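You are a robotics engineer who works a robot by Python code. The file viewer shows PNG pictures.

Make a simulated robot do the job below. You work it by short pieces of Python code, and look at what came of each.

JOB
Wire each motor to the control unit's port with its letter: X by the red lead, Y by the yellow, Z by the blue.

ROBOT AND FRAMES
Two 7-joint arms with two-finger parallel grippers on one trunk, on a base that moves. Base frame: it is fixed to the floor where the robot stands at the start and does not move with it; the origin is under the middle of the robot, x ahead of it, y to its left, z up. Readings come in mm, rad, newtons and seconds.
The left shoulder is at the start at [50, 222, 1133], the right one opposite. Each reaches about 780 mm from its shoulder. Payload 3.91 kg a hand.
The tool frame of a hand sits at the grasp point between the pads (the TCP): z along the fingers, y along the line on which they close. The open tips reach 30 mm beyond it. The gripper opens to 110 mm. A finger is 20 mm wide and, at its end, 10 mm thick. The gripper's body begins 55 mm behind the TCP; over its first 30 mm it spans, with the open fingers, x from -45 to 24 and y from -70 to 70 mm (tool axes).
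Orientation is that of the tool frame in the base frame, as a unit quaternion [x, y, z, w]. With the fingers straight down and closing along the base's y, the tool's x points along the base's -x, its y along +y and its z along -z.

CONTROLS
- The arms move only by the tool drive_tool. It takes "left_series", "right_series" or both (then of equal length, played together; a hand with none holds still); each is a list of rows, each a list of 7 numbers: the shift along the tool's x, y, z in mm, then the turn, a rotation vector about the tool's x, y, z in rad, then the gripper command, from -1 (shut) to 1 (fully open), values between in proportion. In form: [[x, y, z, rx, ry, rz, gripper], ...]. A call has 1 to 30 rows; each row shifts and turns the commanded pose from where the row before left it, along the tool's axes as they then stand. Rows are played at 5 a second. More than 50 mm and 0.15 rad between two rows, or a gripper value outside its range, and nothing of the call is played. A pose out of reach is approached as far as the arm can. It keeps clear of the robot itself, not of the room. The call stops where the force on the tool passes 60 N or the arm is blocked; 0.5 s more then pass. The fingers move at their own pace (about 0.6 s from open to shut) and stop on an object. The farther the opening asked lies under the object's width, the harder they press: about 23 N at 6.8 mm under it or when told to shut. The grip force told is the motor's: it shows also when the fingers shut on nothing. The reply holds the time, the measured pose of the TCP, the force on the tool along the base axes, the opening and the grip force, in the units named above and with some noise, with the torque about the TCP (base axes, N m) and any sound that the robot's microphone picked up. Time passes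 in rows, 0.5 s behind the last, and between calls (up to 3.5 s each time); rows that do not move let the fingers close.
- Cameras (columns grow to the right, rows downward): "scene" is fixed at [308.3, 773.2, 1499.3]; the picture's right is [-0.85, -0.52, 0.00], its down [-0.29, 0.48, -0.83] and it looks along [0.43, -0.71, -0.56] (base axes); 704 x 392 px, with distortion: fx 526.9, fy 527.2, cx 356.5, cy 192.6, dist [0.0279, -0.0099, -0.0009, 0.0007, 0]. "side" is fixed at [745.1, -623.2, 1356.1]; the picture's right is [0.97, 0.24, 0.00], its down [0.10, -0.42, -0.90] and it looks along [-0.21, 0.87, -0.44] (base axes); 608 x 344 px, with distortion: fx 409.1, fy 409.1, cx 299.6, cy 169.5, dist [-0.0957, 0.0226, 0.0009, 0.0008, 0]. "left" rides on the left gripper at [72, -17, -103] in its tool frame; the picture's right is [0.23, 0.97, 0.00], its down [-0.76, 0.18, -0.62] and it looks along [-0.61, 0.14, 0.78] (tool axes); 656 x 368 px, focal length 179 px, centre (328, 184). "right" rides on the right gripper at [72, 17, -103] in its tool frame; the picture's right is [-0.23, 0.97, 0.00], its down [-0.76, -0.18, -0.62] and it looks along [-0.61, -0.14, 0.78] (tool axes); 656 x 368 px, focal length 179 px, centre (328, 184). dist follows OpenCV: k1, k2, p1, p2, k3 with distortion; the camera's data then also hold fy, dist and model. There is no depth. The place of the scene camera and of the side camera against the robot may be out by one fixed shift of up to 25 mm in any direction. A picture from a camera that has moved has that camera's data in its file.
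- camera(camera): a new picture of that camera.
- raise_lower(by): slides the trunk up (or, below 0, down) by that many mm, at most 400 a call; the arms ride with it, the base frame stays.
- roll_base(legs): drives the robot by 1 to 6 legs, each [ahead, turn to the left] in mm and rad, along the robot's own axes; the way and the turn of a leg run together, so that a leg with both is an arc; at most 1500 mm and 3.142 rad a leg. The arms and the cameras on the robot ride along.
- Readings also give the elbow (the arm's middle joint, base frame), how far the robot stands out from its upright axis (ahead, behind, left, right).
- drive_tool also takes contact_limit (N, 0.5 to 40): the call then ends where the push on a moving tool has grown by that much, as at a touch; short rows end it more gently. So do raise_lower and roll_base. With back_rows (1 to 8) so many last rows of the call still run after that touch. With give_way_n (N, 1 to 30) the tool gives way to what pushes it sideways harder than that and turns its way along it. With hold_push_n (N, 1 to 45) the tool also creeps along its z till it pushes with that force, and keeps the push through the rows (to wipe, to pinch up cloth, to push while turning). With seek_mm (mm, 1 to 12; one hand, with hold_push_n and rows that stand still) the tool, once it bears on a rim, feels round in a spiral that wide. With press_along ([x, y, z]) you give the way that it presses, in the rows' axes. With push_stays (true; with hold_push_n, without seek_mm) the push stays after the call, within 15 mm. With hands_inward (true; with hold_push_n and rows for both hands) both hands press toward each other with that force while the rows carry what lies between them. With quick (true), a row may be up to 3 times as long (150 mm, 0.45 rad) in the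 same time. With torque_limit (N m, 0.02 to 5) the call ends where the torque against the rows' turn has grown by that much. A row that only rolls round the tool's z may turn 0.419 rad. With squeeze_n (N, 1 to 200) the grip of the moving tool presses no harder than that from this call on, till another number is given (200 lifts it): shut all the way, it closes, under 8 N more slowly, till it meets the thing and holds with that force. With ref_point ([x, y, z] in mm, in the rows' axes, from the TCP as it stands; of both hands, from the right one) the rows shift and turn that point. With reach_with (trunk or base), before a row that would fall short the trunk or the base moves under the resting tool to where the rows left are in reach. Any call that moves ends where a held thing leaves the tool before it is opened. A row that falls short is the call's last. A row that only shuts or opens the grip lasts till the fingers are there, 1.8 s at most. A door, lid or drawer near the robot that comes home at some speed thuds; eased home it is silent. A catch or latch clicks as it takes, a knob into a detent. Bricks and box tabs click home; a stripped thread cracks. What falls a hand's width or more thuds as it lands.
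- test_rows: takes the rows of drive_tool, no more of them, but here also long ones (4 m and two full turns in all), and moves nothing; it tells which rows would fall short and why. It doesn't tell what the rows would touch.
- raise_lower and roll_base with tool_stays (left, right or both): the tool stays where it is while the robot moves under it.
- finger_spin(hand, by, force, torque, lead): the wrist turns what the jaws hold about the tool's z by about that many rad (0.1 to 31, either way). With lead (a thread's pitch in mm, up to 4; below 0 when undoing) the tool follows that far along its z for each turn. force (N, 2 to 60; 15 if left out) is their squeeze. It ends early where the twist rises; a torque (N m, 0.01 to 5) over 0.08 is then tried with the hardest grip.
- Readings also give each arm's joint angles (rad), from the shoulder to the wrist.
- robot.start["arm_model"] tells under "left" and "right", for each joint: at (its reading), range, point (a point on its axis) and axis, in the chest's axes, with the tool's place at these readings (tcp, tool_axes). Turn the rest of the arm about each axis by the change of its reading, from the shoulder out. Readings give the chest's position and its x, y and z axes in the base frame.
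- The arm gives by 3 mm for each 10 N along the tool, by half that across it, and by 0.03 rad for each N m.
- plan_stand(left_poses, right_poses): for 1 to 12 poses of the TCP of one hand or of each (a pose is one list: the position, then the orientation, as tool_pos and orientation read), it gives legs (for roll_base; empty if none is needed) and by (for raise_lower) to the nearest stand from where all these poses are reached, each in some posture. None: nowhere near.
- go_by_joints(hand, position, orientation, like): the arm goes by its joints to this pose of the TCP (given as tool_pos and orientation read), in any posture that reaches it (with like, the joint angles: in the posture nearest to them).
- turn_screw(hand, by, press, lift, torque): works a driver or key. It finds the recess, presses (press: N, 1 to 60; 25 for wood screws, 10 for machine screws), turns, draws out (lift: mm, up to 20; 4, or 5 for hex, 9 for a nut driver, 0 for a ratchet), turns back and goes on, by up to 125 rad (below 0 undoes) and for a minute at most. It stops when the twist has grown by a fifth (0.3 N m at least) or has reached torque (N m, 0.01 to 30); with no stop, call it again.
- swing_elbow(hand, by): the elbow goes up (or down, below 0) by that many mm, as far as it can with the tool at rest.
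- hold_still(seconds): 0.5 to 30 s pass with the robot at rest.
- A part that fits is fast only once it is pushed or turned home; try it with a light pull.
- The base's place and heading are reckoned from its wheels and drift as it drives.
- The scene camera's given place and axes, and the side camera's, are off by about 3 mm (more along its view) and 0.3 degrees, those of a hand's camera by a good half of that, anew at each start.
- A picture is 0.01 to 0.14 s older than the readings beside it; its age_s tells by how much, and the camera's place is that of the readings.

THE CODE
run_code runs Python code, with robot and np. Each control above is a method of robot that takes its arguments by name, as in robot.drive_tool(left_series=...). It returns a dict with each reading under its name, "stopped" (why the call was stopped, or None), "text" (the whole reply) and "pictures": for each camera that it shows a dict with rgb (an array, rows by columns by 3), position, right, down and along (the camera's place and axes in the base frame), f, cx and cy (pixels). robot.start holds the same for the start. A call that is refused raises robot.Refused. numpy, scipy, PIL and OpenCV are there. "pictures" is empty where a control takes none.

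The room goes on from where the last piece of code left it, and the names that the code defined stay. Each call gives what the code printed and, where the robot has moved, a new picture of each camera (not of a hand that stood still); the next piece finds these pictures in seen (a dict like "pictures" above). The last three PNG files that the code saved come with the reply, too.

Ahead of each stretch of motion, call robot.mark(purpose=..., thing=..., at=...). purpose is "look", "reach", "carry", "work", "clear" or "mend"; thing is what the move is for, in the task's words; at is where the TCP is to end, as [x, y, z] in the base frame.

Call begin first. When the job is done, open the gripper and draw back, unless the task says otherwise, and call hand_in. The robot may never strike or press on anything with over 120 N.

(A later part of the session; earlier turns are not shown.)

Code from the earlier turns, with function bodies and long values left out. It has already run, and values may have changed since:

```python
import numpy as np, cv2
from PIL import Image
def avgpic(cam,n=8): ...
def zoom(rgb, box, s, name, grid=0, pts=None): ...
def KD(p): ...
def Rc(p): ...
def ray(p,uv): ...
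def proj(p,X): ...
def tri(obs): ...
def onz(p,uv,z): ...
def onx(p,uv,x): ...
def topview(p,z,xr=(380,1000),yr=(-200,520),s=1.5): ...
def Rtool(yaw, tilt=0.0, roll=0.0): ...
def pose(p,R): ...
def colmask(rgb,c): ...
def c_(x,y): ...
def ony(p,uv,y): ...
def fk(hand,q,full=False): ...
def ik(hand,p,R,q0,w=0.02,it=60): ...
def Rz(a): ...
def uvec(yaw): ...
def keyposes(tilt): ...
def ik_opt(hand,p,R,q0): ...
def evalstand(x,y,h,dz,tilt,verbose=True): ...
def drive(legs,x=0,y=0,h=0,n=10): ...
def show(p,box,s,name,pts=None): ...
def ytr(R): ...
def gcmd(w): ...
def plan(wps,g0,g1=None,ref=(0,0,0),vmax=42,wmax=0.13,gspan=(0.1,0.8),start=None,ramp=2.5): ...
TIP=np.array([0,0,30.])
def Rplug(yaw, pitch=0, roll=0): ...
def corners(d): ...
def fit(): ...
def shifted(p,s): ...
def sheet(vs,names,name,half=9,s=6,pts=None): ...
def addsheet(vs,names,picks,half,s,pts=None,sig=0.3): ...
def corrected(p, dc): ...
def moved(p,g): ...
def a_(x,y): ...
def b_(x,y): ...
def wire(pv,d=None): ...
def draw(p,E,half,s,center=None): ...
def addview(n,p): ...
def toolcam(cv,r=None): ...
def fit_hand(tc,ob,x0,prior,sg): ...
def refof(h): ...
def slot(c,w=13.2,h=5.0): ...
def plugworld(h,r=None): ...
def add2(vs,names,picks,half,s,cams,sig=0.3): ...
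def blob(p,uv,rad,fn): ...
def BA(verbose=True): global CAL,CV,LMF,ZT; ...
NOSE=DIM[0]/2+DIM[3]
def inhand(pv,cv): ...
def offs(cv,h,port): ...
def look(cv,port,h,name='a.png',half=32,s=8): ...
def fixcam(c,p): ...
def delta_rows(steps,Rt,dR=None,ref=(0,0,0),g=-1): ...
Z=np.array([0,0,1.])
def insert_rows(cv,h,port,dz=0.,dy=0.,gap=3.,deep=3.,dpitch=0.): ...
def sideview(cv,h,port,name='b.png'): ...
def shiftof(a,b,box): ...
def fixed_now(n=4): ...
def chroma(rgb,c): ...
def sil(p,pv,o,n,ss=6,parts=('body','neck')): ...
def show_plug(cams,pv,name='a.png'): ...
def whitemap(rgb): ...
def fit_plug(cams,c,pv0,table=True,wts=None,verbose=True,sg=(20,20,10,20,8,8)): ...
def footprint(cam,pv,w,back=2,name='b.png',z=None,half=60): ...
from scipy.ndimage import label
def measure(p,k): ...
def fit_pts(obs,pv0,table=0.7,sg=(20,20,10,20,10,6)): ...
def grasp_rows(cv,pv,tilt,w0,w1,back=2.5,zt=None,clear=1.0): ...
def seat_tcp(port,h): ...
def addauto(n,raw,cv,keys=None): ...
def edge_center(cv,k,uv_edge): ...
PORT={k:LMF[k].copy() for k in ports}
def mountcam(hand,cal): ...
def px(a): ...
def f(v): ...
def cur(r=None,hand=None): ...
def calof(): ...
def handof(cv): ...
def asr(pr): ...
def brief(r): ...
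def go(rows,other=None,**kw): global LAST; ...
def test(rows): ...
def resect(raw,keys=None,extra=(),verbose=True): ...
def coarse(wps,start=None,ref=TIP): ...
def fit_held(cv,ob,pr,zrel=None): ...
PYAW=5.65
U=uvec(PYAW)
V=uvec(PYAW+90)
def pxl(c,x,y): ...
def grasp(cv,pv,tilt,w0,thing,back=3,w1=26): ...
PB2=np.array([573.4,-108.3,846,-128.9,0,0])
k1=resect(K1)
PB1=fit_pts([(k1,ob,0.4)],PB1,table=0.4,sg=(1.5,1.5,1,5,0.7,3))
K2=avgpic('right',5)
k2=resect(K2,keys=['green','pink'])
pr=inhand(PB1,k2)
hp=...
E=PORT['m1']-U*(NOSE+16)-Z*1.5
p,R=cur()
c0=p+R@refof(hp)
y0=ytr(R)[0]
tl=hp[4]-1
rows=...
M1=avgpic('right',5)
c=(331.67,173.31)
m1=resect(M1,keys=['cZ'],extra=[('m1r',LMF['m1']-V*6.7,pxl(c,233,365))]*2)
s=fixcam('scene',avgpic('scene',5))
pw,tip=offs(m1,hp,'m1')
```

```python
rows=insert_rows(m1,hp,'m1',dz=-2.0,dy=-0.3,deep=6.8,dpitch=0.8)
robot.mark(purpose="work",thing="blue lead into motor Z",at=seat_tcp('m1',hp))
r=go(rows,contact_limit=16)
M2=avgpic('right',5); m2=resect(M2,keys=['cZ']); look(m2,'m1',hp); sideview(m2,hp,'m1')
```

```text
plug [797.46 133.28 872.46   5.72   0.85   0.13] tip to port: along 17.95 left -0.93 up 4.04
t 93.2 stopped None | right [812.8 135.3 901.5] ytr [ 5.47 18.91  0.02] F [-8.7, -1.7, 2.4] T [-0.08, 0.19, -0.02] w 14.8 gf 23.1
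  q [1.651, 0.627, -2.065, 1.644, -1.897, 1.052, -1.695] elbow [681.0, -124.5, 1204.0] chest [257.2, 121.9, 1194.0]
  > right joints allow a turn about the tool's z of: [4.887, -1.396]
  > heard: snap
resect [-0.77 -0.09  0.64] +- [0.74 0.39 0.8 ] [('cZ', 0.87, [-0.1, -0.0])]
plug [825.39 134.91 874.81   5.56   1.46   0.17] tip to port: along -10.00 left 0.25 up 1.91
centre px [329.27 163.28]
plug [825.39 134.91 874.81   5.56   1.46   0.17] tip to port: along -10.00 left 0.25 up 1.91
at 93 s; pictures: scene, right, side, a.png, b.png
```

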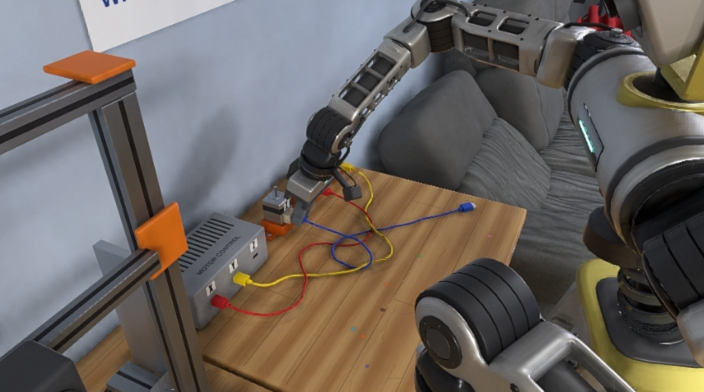

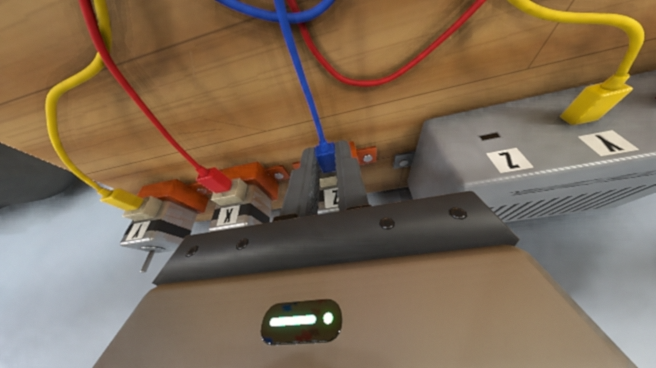

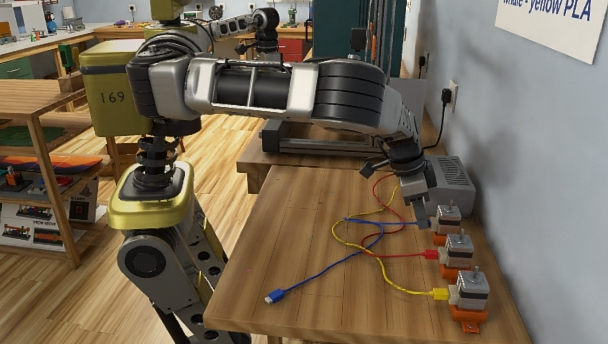

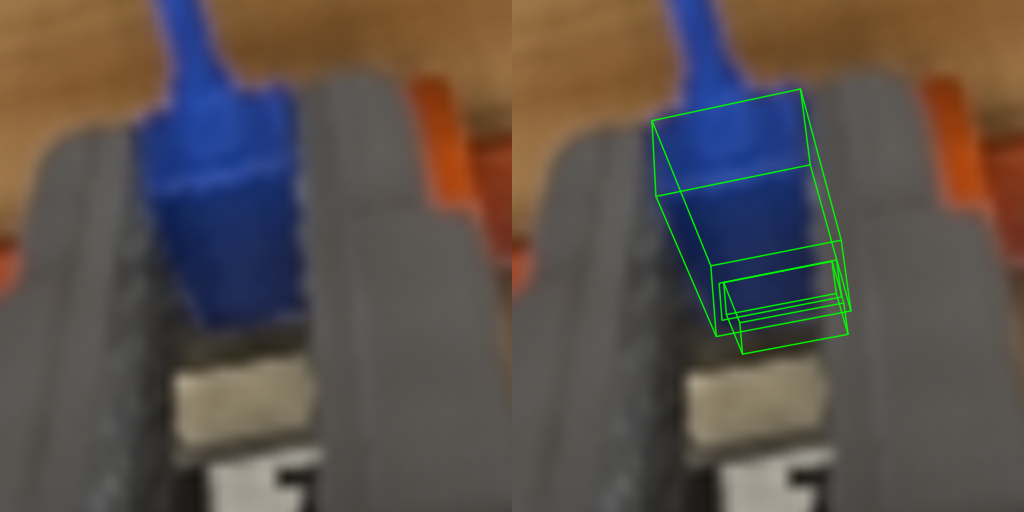

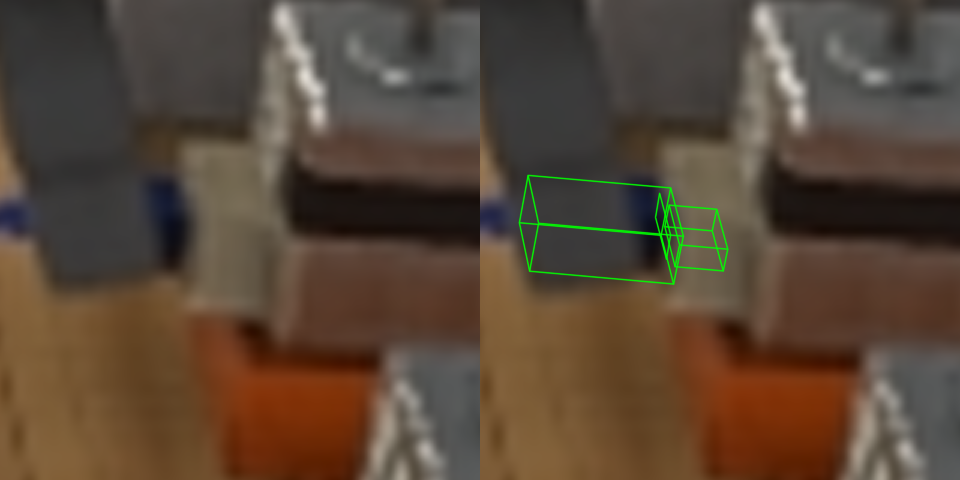

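```python
p,R=cur()
r=go(delta_rows([-U*2.2,-U*2.2,-U*2.0,np.zeros(3),np.zeros(3)],R))
M3=avgpic('right',3); print('unit shift',shiftof(M2,M3,(470,120,545,180)))
F=fixed_now()
Image.fromarray(np.hstack([topview(F['scene'],ZT+4,(440,900),(-180,420),1.3),topview(F['side'],ZT+4,(440,900),(-180,420),1.3)])).save('a.png')
zoom(F['scene']['rgb'],(280,190,420,300),8,'b.png',10)
show_plug([F['scene'],F['side']],PB2,'c.png')
```

```text
t 94.2 stopped None | right [812.6 135.4 901.3] ytr [ 5.58 19.36 -0.02] F [2.1, 0.1, -0.4] T [-0.01, -0.05, -0.03] w 14.8 gf 22.8
  q [1.653, 0.627, -2.066, 1.653, -1.911, 1.054, -1.681] elbow [681.0, -124.5, 1204.0] chest [259.3, 122.6, 1194.1]
  > right joints allow a turn about the tool's z of: [4.887, -1.396]
unit shift [0.12 0.34]
at 94 s; pictures: scene, side, a.png, b.png, c.png
```

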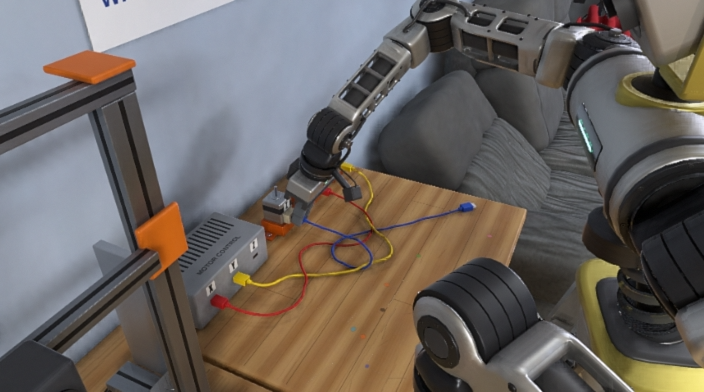

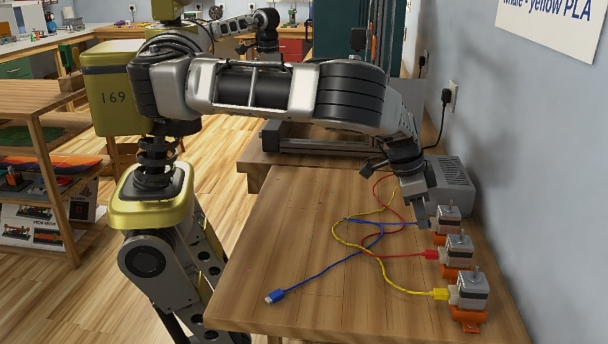

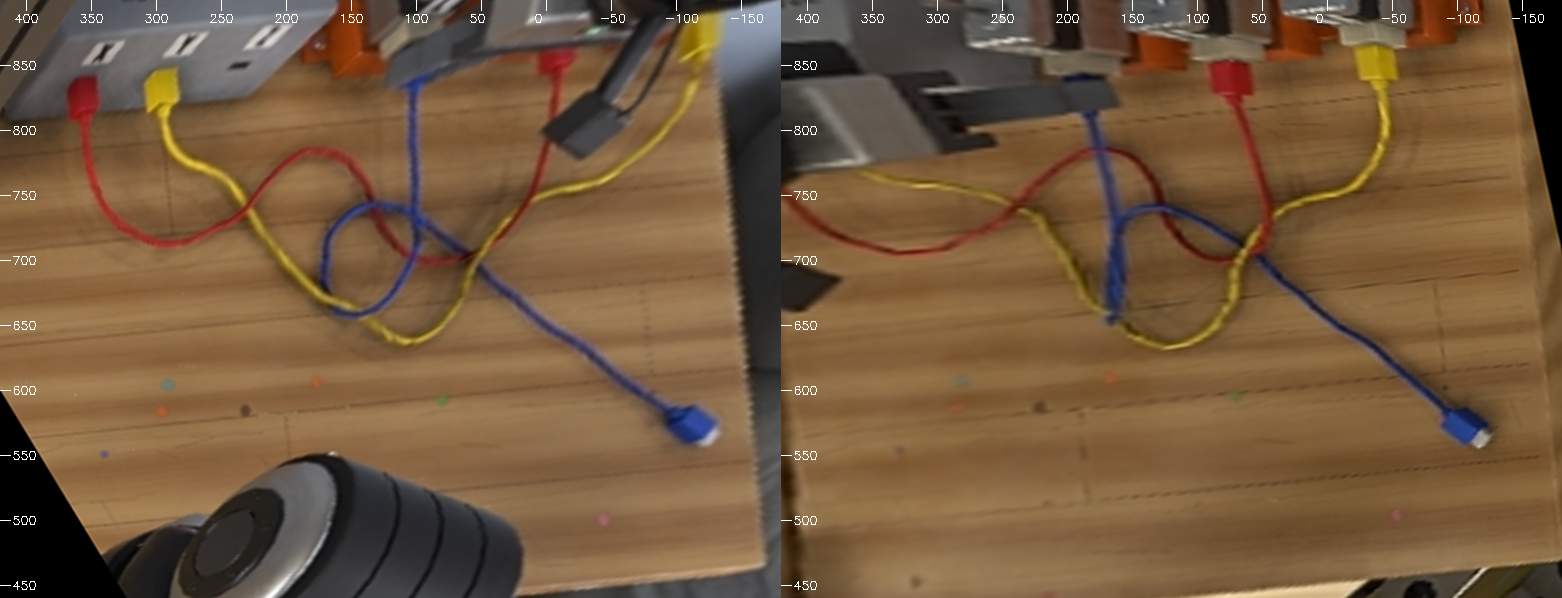

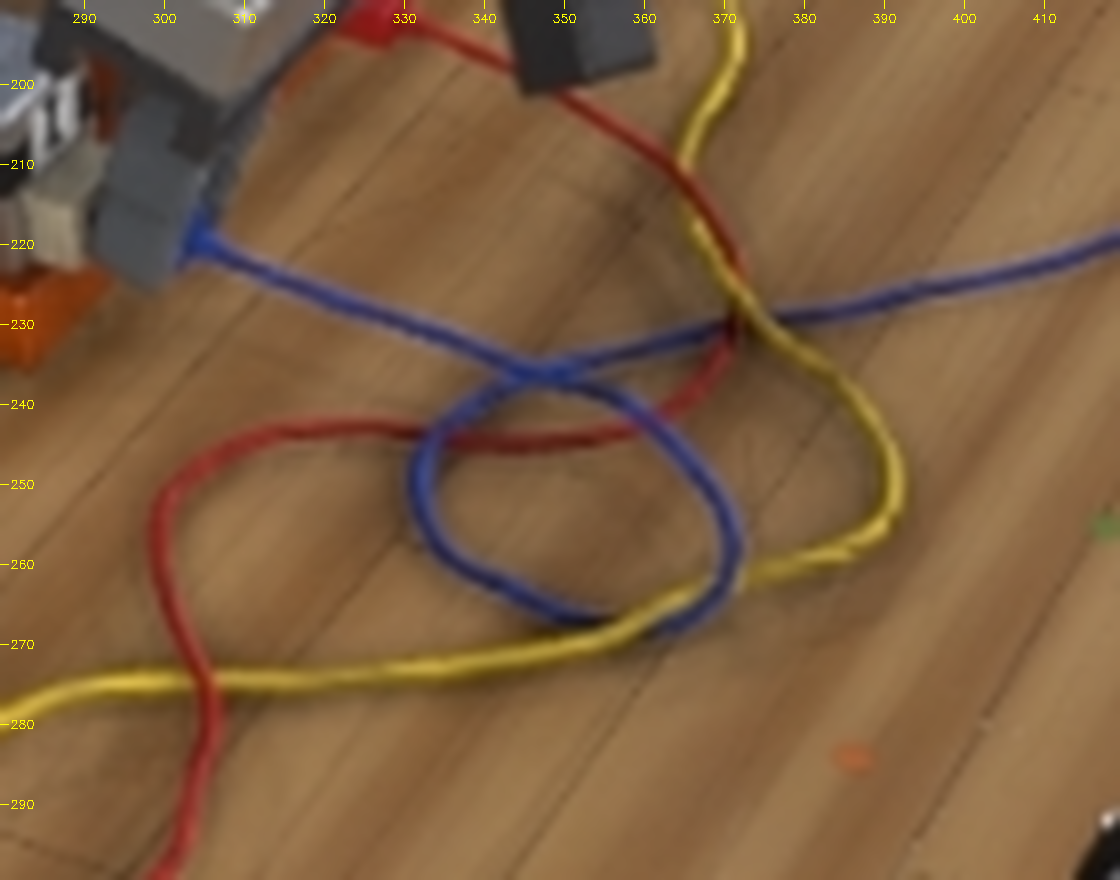

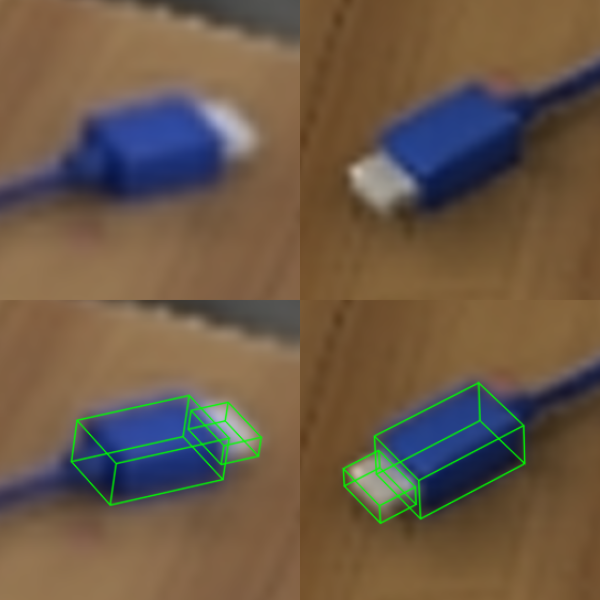

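```python
p,R=cur(); t0=p+R@TIP
robot.mark(purpose="reach",thing="blue lead's other plug",at=[float(x) for x in PB2[:3]-Rtool(PB2[3],16)@TIP])
rows=[[0,0,0,0,0,0,gcmd(32)]]*2+plan([(t0+[-5,0,16],5.6,19.3),(t0+[-35,-8,54],-2,19),([715,45,935],-45,18),([625,-65,910],-108,17),(PB2[:3]-uvec(PB2[3])*11+[0,0,36],PB2[3]+1,16)],gcmd(32),ref=TIP,vmax=32,wmax=0.135,ramp=2.2)
test(rows); r=go(rows)
N1=avgpic('right',5); n1=resect(N1,keys=['green','pink']); F=fixed_now()
zoom(N1['rgb'],(280,90,380,170),10,'a.png',5)
zoom(F['side']['rgb'],(385,190,485,280),10,'b.png',10)
```

```text
23 rows: every row is in reach
t 99.5 stopped None | right [583.7 -93.7 911.3] ytr [-127.49   16.3     0.04] F [0.1, 0.5, 0.2] T [-0.04, -0.06, 0.0] w 31.7 gf 0.1
  q [1.717, 1.438, -2.169, 2.405, -1.777, 1.51, 0.454] elbow [548.3, -317.4, 1188.1] chest [259.6, 121.7, 1192.3]
  > right joints allow a turn about the tool's z of: [2.443, -3.491]
resect [1.43 0.52 0.65] +- [0.73 0.53 0.99] [('pink', 0.95, [0.3, 0.2])]
at 100 s; pictures: scene, right, side, a.png, b.png
```

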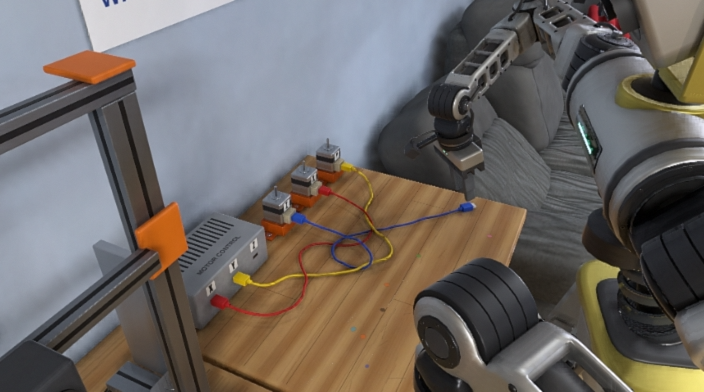

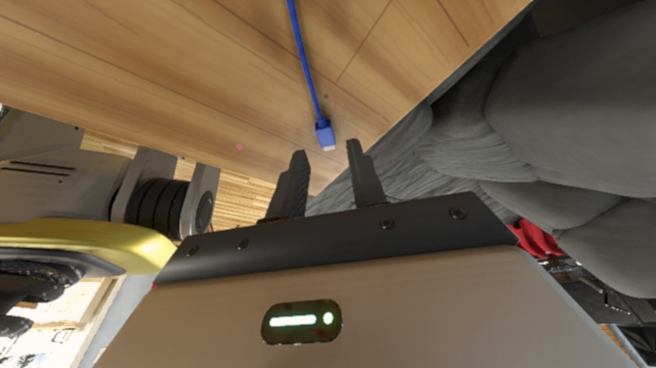

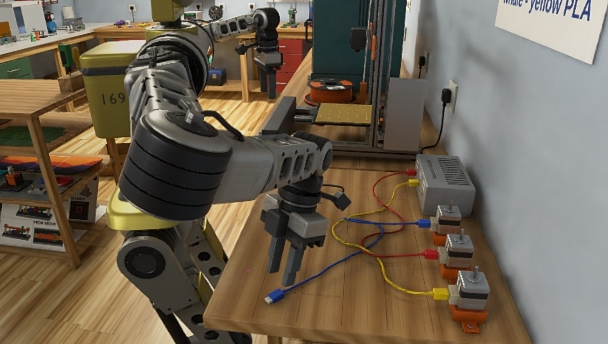

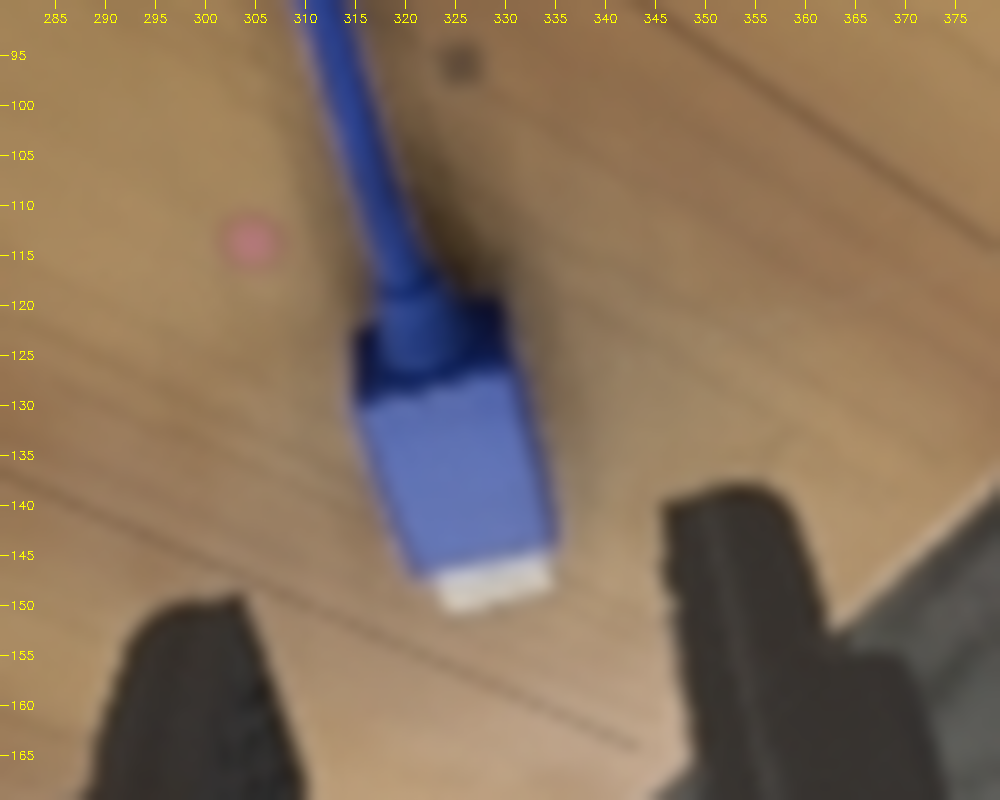

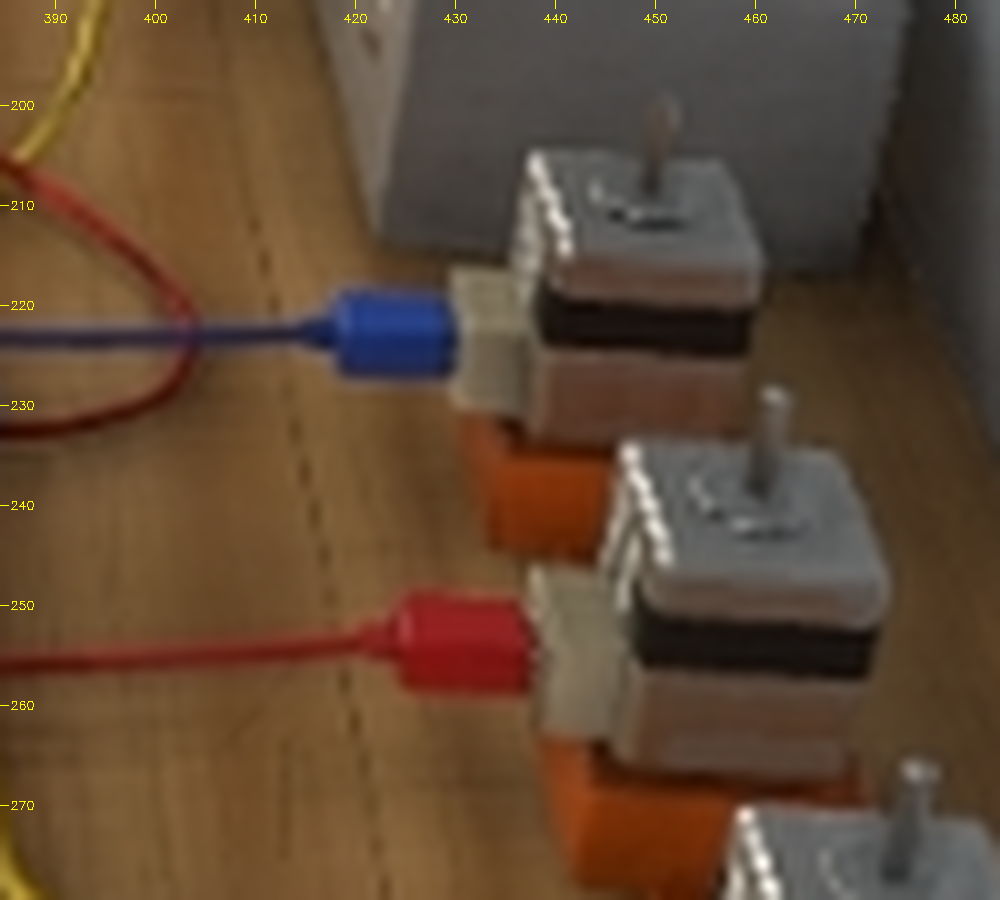

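```python
ob={'rrt':(314.8,130.2),'rlt':(330.6,126.7),'flt':(335.2,144.3),'frt':(321,147.4),'tr':(324.2,151),'tl':(335,148.6),'rrb':(315,122.6),'rlb':(329.6,119)}
PB2=fit_pts([(n1,ob,0.4)],PB2,table=0.4,sg=(1.5,1.5,1,5,0.7,3))
print(handof(n1)[0],cur()[0])
r=grasp(n1,PB2,16,32,"blue lead's other plug",back=3)
N2=avgpic('right',5); n2=resect(N2,keys=['green','pink'])
zoom(N2['rgb'],(290,125,370,190),12,'a.png',5)
pr=inhand(PB2,n2); print('from the table',pr, 'low corner',handof(n2)[0]+handof(n2)[1]@[10,0,30],cur()[0]+cur()[1]@[10,0,30])
F=fixed_now()
# trace of the yellow and red leads in front of port Z
zoom(F['scene']['rgb'],(220,230,330,320),9,'b.png',10)
zoom(F['side']['rgb'],(360,160,440,235),12,'c.png',10)
```

```text
plug [ 572.16 -108.73  845.58 -127.64    1.76    0.18] +- [0.29 0.26 0.4  0.58 0.56 1.28] max res 2.5 last -0.6
[584.57 -95.93 911.94] [583.7 -93.7 911.3]
t 102.9 stopped None | right [579.3 -98.9 872.8] ytr [-127.85   16.15    0.04] F [0.8, 0.1, -0.5] T [-0.01, 0.02, 0.03] w 15.1 gf 23.0
  q [1.593, 1.405, -2.194, 2.36, -1.881, 1.407, 0.478] elbow [556.9, -315.7, 1175.6] chest [259.4, 121.3, 1188.9]
  > right joints allow a turn about the tool's z of: [2.443, -3.491]
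  > a touch in row 7; it went on from row 8
resect [0.03 0.5  0.05] +- [0.58 0.48 0.81] [('pink', 0.95, [0.0, 0.2])]
from the table [  2.57  -0.2  -28.53   0.11  17.92   0.16] low corner [579.46 -99.64 840.67] [580.09 -97.92 841.2 ]
at 103 s; pictures: scene, right, side, a.png, b.png, c.png
```

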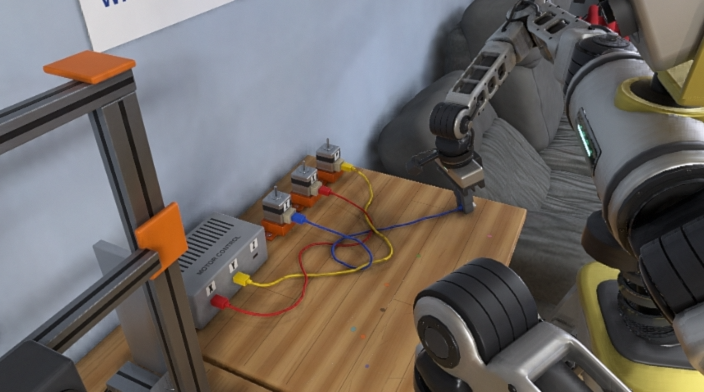

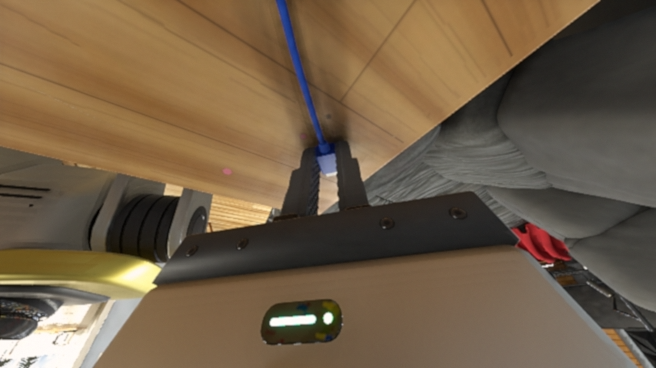

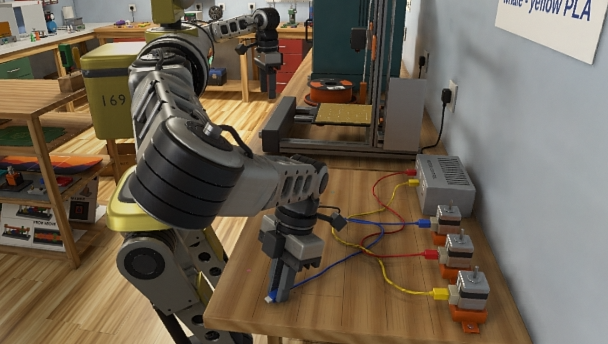

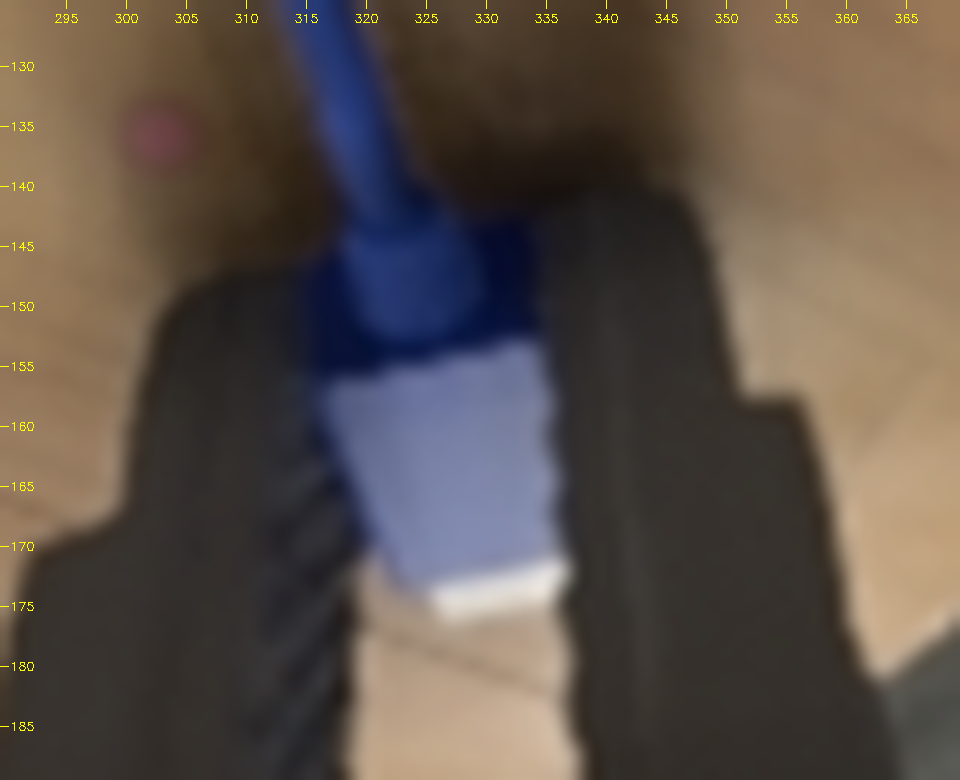

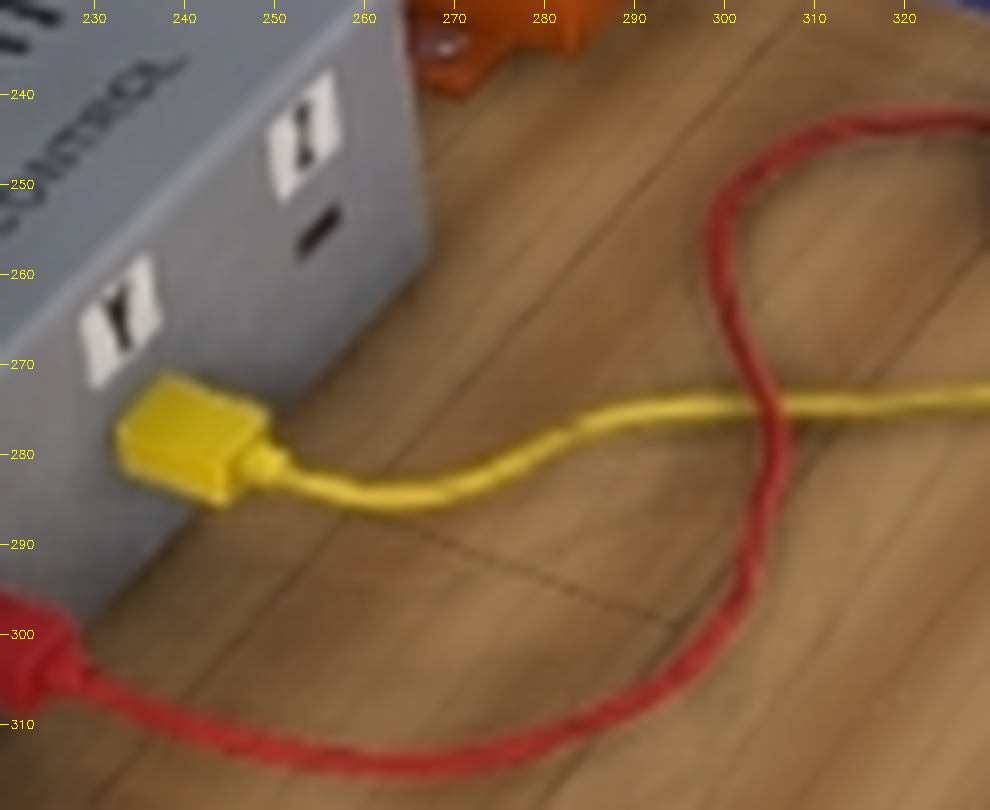

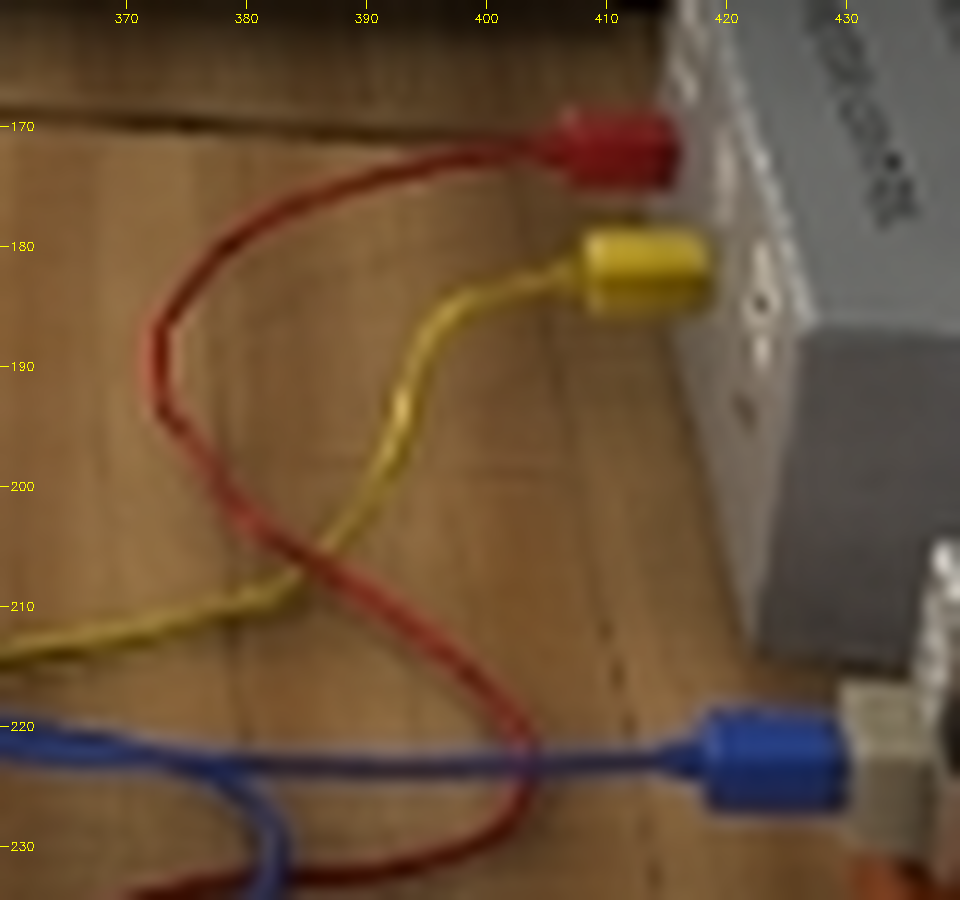

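```python
hp=fit_held(n2,{'rrt':(315.4,156.3),'frt':(322.7,174.4),'tr':(326.2,176.8),'rrb':(314.8,146.5)},np.array([3.5,-1,-28.8,0,16.7,0]),zrel=(16,-26.8))
E=PORT['cZ']-U*(NOSE+13)-Z*0.5
p,R=cur(); c0=p+R@refof(hp); y0=ytr(R)[0]; tl=hp[4]-1
rows=plan([(c0+[8,6,28],y0+9,17),([635,-35,908],-70,17),([690,110,915],-12,tl),([748,243,900],8,tl),(E,PYAW,tl)],-1,ref=refof(hp),vmax=24,wmax=0.13,ramp=2.5)
test(rows)
robot.mark(purpose="carry",thing="blue lead to the control unit's port Z",at=seat_tcp('cZ',hp))
r=go(rows)
Q1=avgpic('right',5); q1=resect(Q1,keys=['dark','orange2'])
look(q1,'cZ',hp); sideview(q1,hp,'cZ')
```

```text
held [  4.36  -0.81 -29.07  -0.02  17.94  -0.  ] [0.4  0.2  0.57 0.28 0.79 0.3 ] [-0.46 -0.92  0.3  -0.12 -0.08  0.2   0.14  0.81  0.12]
26 rows: every row is in reach
t 108.5 stopped None | right [776.9 258.3 903.8] ytr [ 5.82 17.4   0.15] F [0.8, -0.4, 0.3] T [0.0, 0.01, -0.03] w 15.1 gf 23.2
  q [1.564, 0.276, -1.92, 1.405, -1.84, 1.187, -1.621] elbow [684.0, -13.6, 1180.6] chest [260.1, 122.4, 1189.9]
  > right joints allow a turn about the tool's z of: [5.061, -1.396]
resect [0. 0. 0.] +- [0.9 0.9 0.9] []
plug [789.88 259.65 876.48   5.61   0.68   0.2 ] tip to port: along 12.64 left -0.27 up -0.06
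centre px [331.57 171.27]
plug [789.88 259.65 876.48   5.61   0.68   0.2 ] tip to port: along 12.64 left -0.27 up -0.06
at 109 s; pictures: scene, right, side, a.png, b.png
```

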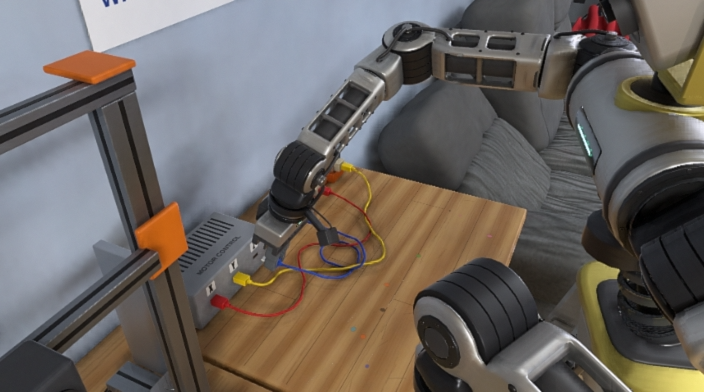

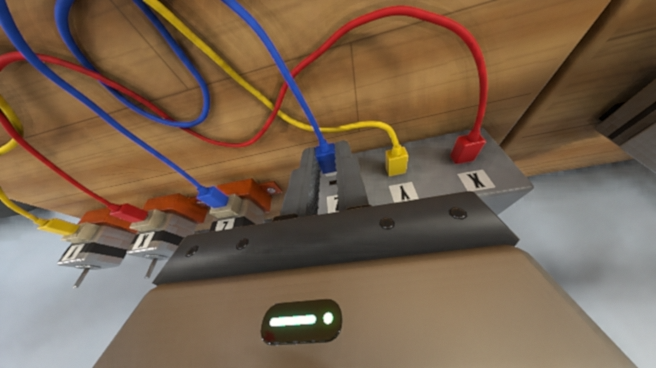

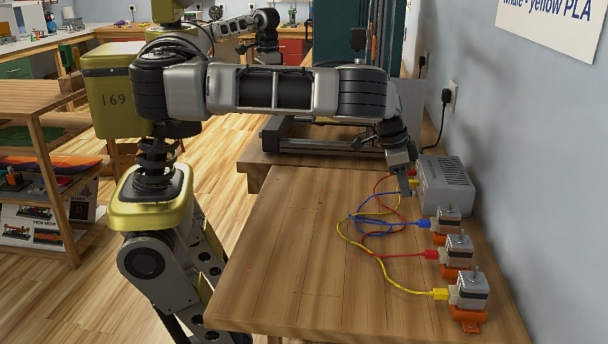

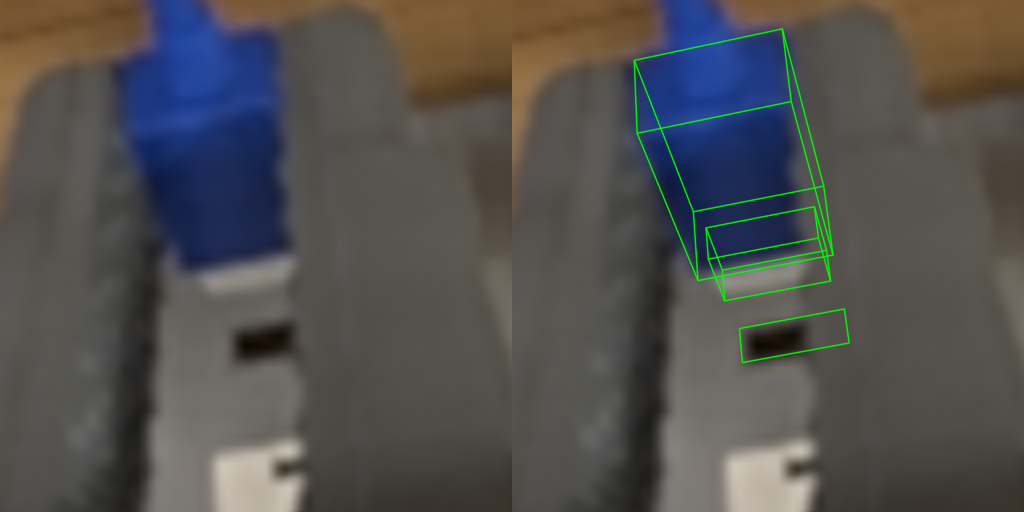

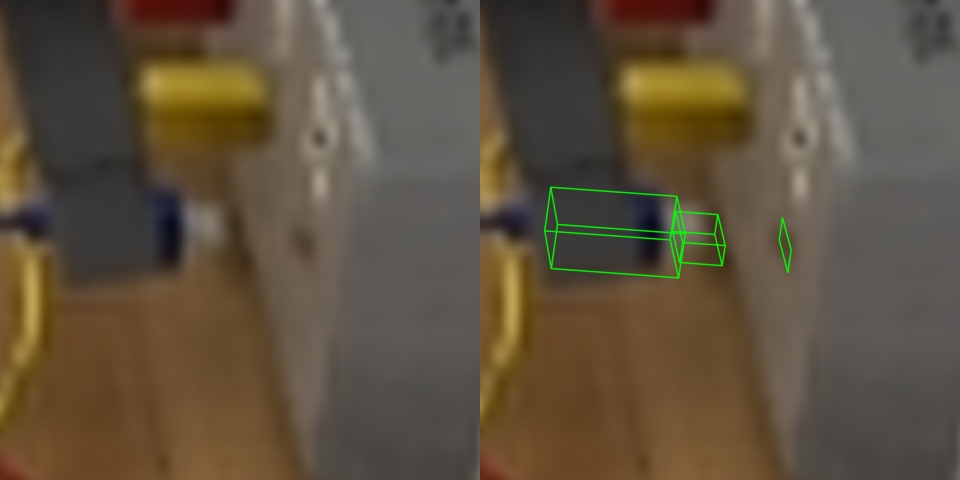

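```python
def onplane(p,uv,P0,n):
    o,d=ray(p,uv); return o+d*((P0-o)@n)/(d@n)
def label_quad(p,uv,rad):
    x0,y0=int(uv[0]-rad),int(uv[1]-rad); a=cv2.resize(p['rgb'][y0:y0+2*rad,x0:x0+2*rad].astype(np.float32).sum(-1),None,fx=6,fy=6,interpolation=cv2.INTER_CUBIC)
    thr=(np.percentile(a,95)+np.median(a))/2; lab,n=label(a>thr); sz=np.bincount(lab.ravel())[1:]
    keep=[i+1 for i in range(n) if sz[i]>0.1*sz.max()]; Y,X=np.nonzero(np.isin(lab,keep))
    h=cv2.convexHull(np.c_[X,Y].astype(np.float32))[:,0]; return (h+0.5)/6-0.5+[x0,y0]
def label_centre(p,uv,rad):
    W=np.array([onplane(p,u,PORT['cX'],U) for u in label_quad(p,uv,rad)]); q=np.c_[(W-PORT['cX'])@V,W[:,2]-PORT['cX'][2]].astype(np.float32)
    m=cv2.moments(q); c=np.array([m['m10'],m['m01']])/m['m00']; print('label',c,q.max(0)-q.min(0)); return PORT['cX']+V*c[0]+Z*c[1]
LX=label_centre(CV['B2'],(407,182),20)
c=(331.57,171.27)
for it in range(2):
    uvX=proj(q1,label_centre(q1,(477,181),22))[0]
    q1=resect(Q1,keys=['dark'],extra=[('cZr',LMF['cZ']-V*6.7,pxl(c,236,347))]*2+[('cLX',LX,uvX)])
look(q1,'cZ',hp); sideview(q1,hp,'cZ')
```

```text
label [ 0.01 23.86] [20.36 18.77]
label [-0.1  24.54] [20.42 18.44]
resect [-0.83 -0.33 -0.62] +- [0.3  0.26 0.47] [('cZr', 1.0, [-0.1, 0.1]), ('cZr', 1.0, [-0.1, 0.1]), ('cLX', 1.0, [0.1, -0.2])]
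label [-0.18 24.07] [20.54 18.55]
resect [-0.83 -0.33 -0.62] +- [0.3  0.26 0.47] [('cZr', 1.0, [-0.1, 0.1]), ('cZr', 1.0, [-0.1, 0.1]), ('cLX', 1.0, [0.1, -0.2])]
plug [789.09 258.89 876.5    5.61   0.68   0.19] tip to port: along 13.51 left 0.41 up -0.08
centre px [332.02 171.48]
plug [789.09 258.89 876.5    5.61   0.68   0.19] tip to port: along 13.51 left 0.41 up -0.08
at 109 s; pictures: a.png, b.png
```

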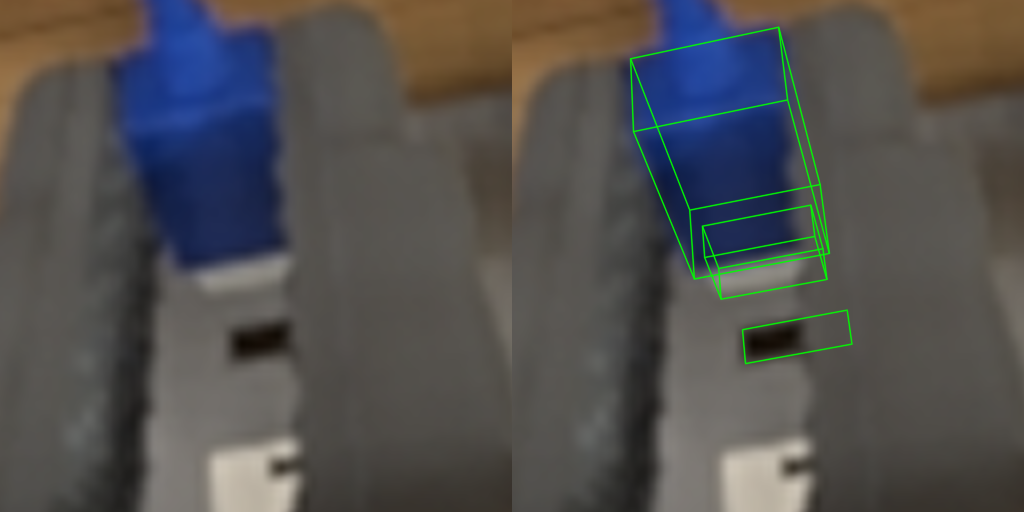

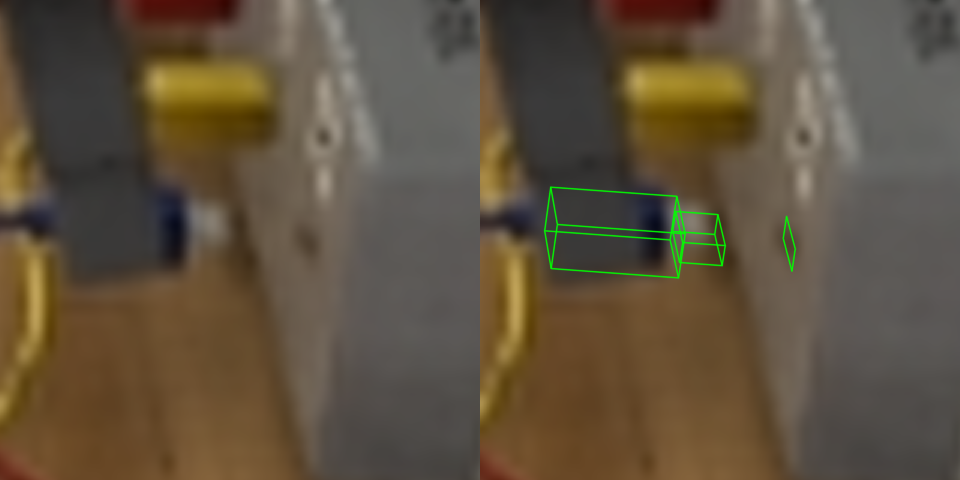

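```python
rows=insert_rows(q1,hp,'cZ',dz=-1.8,dy=-0.4,deep=7.0,dpitch=0.8)
robot.mark(purpose="work",thing="blue lead into the control unit's port Z",at=seat_tcp('cZ',hp))
r=go(rows,contact_limit=16)
Q2=avgpic('right',5); q2=corrected(Q2,CAL['R']); look(q2,'cZ',hp); sideview(q2,hp,'cZ')
```

```text
plug [789.09 258.89 876.5    5.61   0.68   0.19] tip to port: along 13.51 left 0.41 up -0.08
t 111.6 stopped None | right [801.2 262.6 901.9] ytr [ 5.66 16.22 -0.11] F [-7.8, -2.5, -1.2] T [-0.05, 0.24, -0.03] w 15.1 gf 22.4
  q [1.543, 0.248, -1.901, 1.264, -1.785, 1.178, -1.751] elbow [682.0, -8.9, 1174.5] chest [257.9, 121.8, 1189.3]
  > right joints allow a turn about the tool's z of: [4.887, -1.222]
  > heard: snap
plug [814.37 261.46 875.34   5.75   1.77  -0.12] tip to port: along -11.89 left 0.29 up 1.47
centre px [329.1  163.21]
plug [814.37 261.46 875.34   5.75   1.77  -0.12] tip to port: along -11.89 left 0.29 up 1.47
at 112 s; pictures: scene, right, side, a.png, b.png
```

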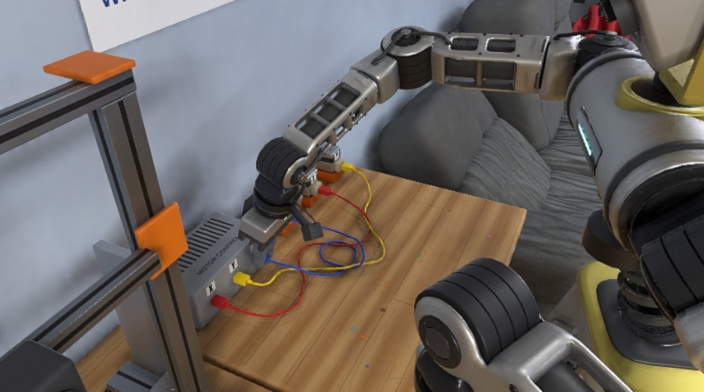

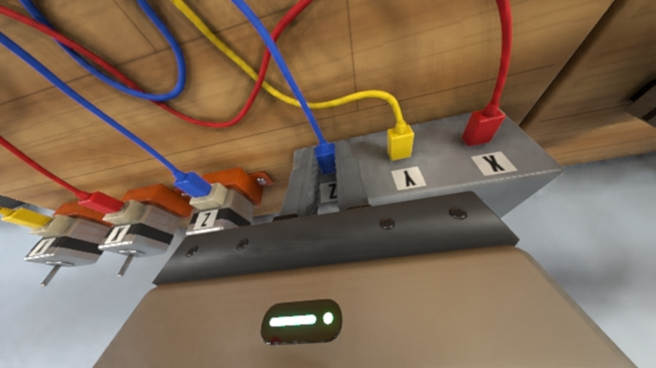

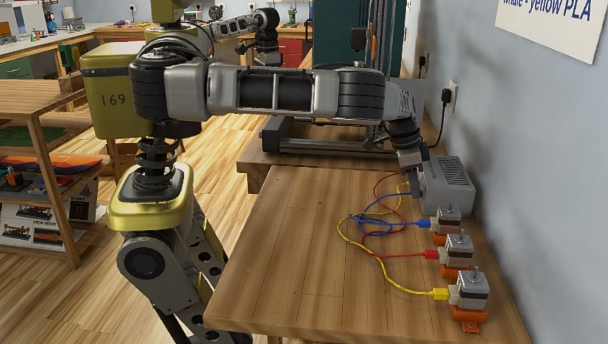

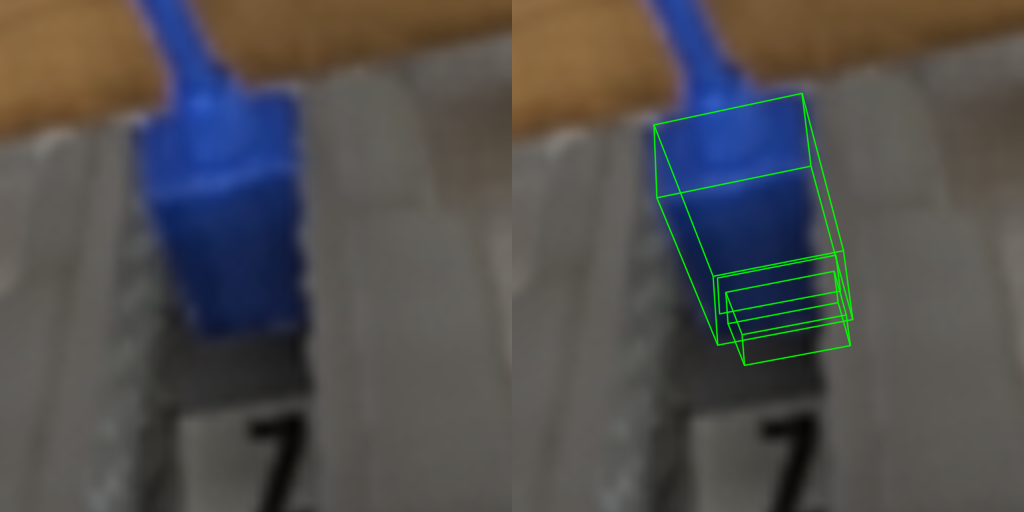

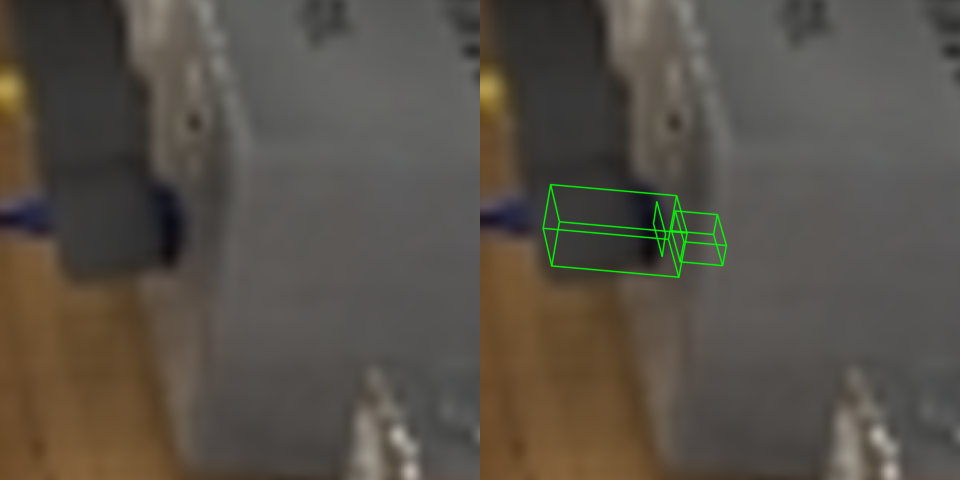

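```python
p,R=cur()
r=go(delta_rows([-U*2.4,-U*2.4,-U*2.2,np.zeros(3),np.zeros(3)],R))
Q3=avgpic('right',3); sh=shiftof(Q2,Q3,(385,160,520,192)); print('unit shift',sh)
if np.abs(sh).max()<0.9:
    p,R=cur(); t0=p+R@TIP
    robot.mark(purpose="clear",thing="blue lead's plug in port Z",at=[640,120,1085])
    rows=[[0,0,0,0,0,0,gcmd(32)]]*2+plan([(t0+[-5,0,16],5.6,16.8),(t0+[-38,-8,62],5,16),([650,120,1055],0,10)],gcmd(32),1,ref=TIP,vmax=32,gspan=(0.4,0.95))
    test(rows); r=go(rows)
F=fixed_now(6)
zoom(F['scene']['rgb'],(190,130,420,340),5,'a.png')
zoom(F['side']['rgb'],(320,150,510,330),6,'b.png')
```

```text
t 112.7 stopped None | right [800.9 262.4 901.5] ytr [ 5.59 17.16  0.2 ] F [4.9, 3.0, -3.7] T [0.04, -0.03, 0.06] w 15.1 gf 23.5
  q [1.548, 0.255, -1.908, 1.292, -1.81, 1.171, -1.719] elbow [682.1, -9.7, 1176.8] chest [261.1, 121.9, 1191.0]
  > right joints allow a turn about the tool's z of: [4.887, -1.222]
unit shift [-0.02 -0.09]
14 rows: every row is in reach
t 117.0 stopped None | right [ 643.4  118.4 1086.3] ytr [ 0.22  9.76 -0.13] F [-0.6, 0.9, 1.4] T [0.0, -0.01, -0.04] w 110.4 gf 0.1
  q [1.974, 0.764, -1.682, 2.197, -1.401, 1.581, -1.351] elbow [651.1, -167.2, 1276.7] chest [258.7, 121.4, 1188.4]
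  > right joints allow a turn about the tool's z of: [4.363, -1.571]
at 117 s; pictures: scene, right, side, a.png, b.png
```

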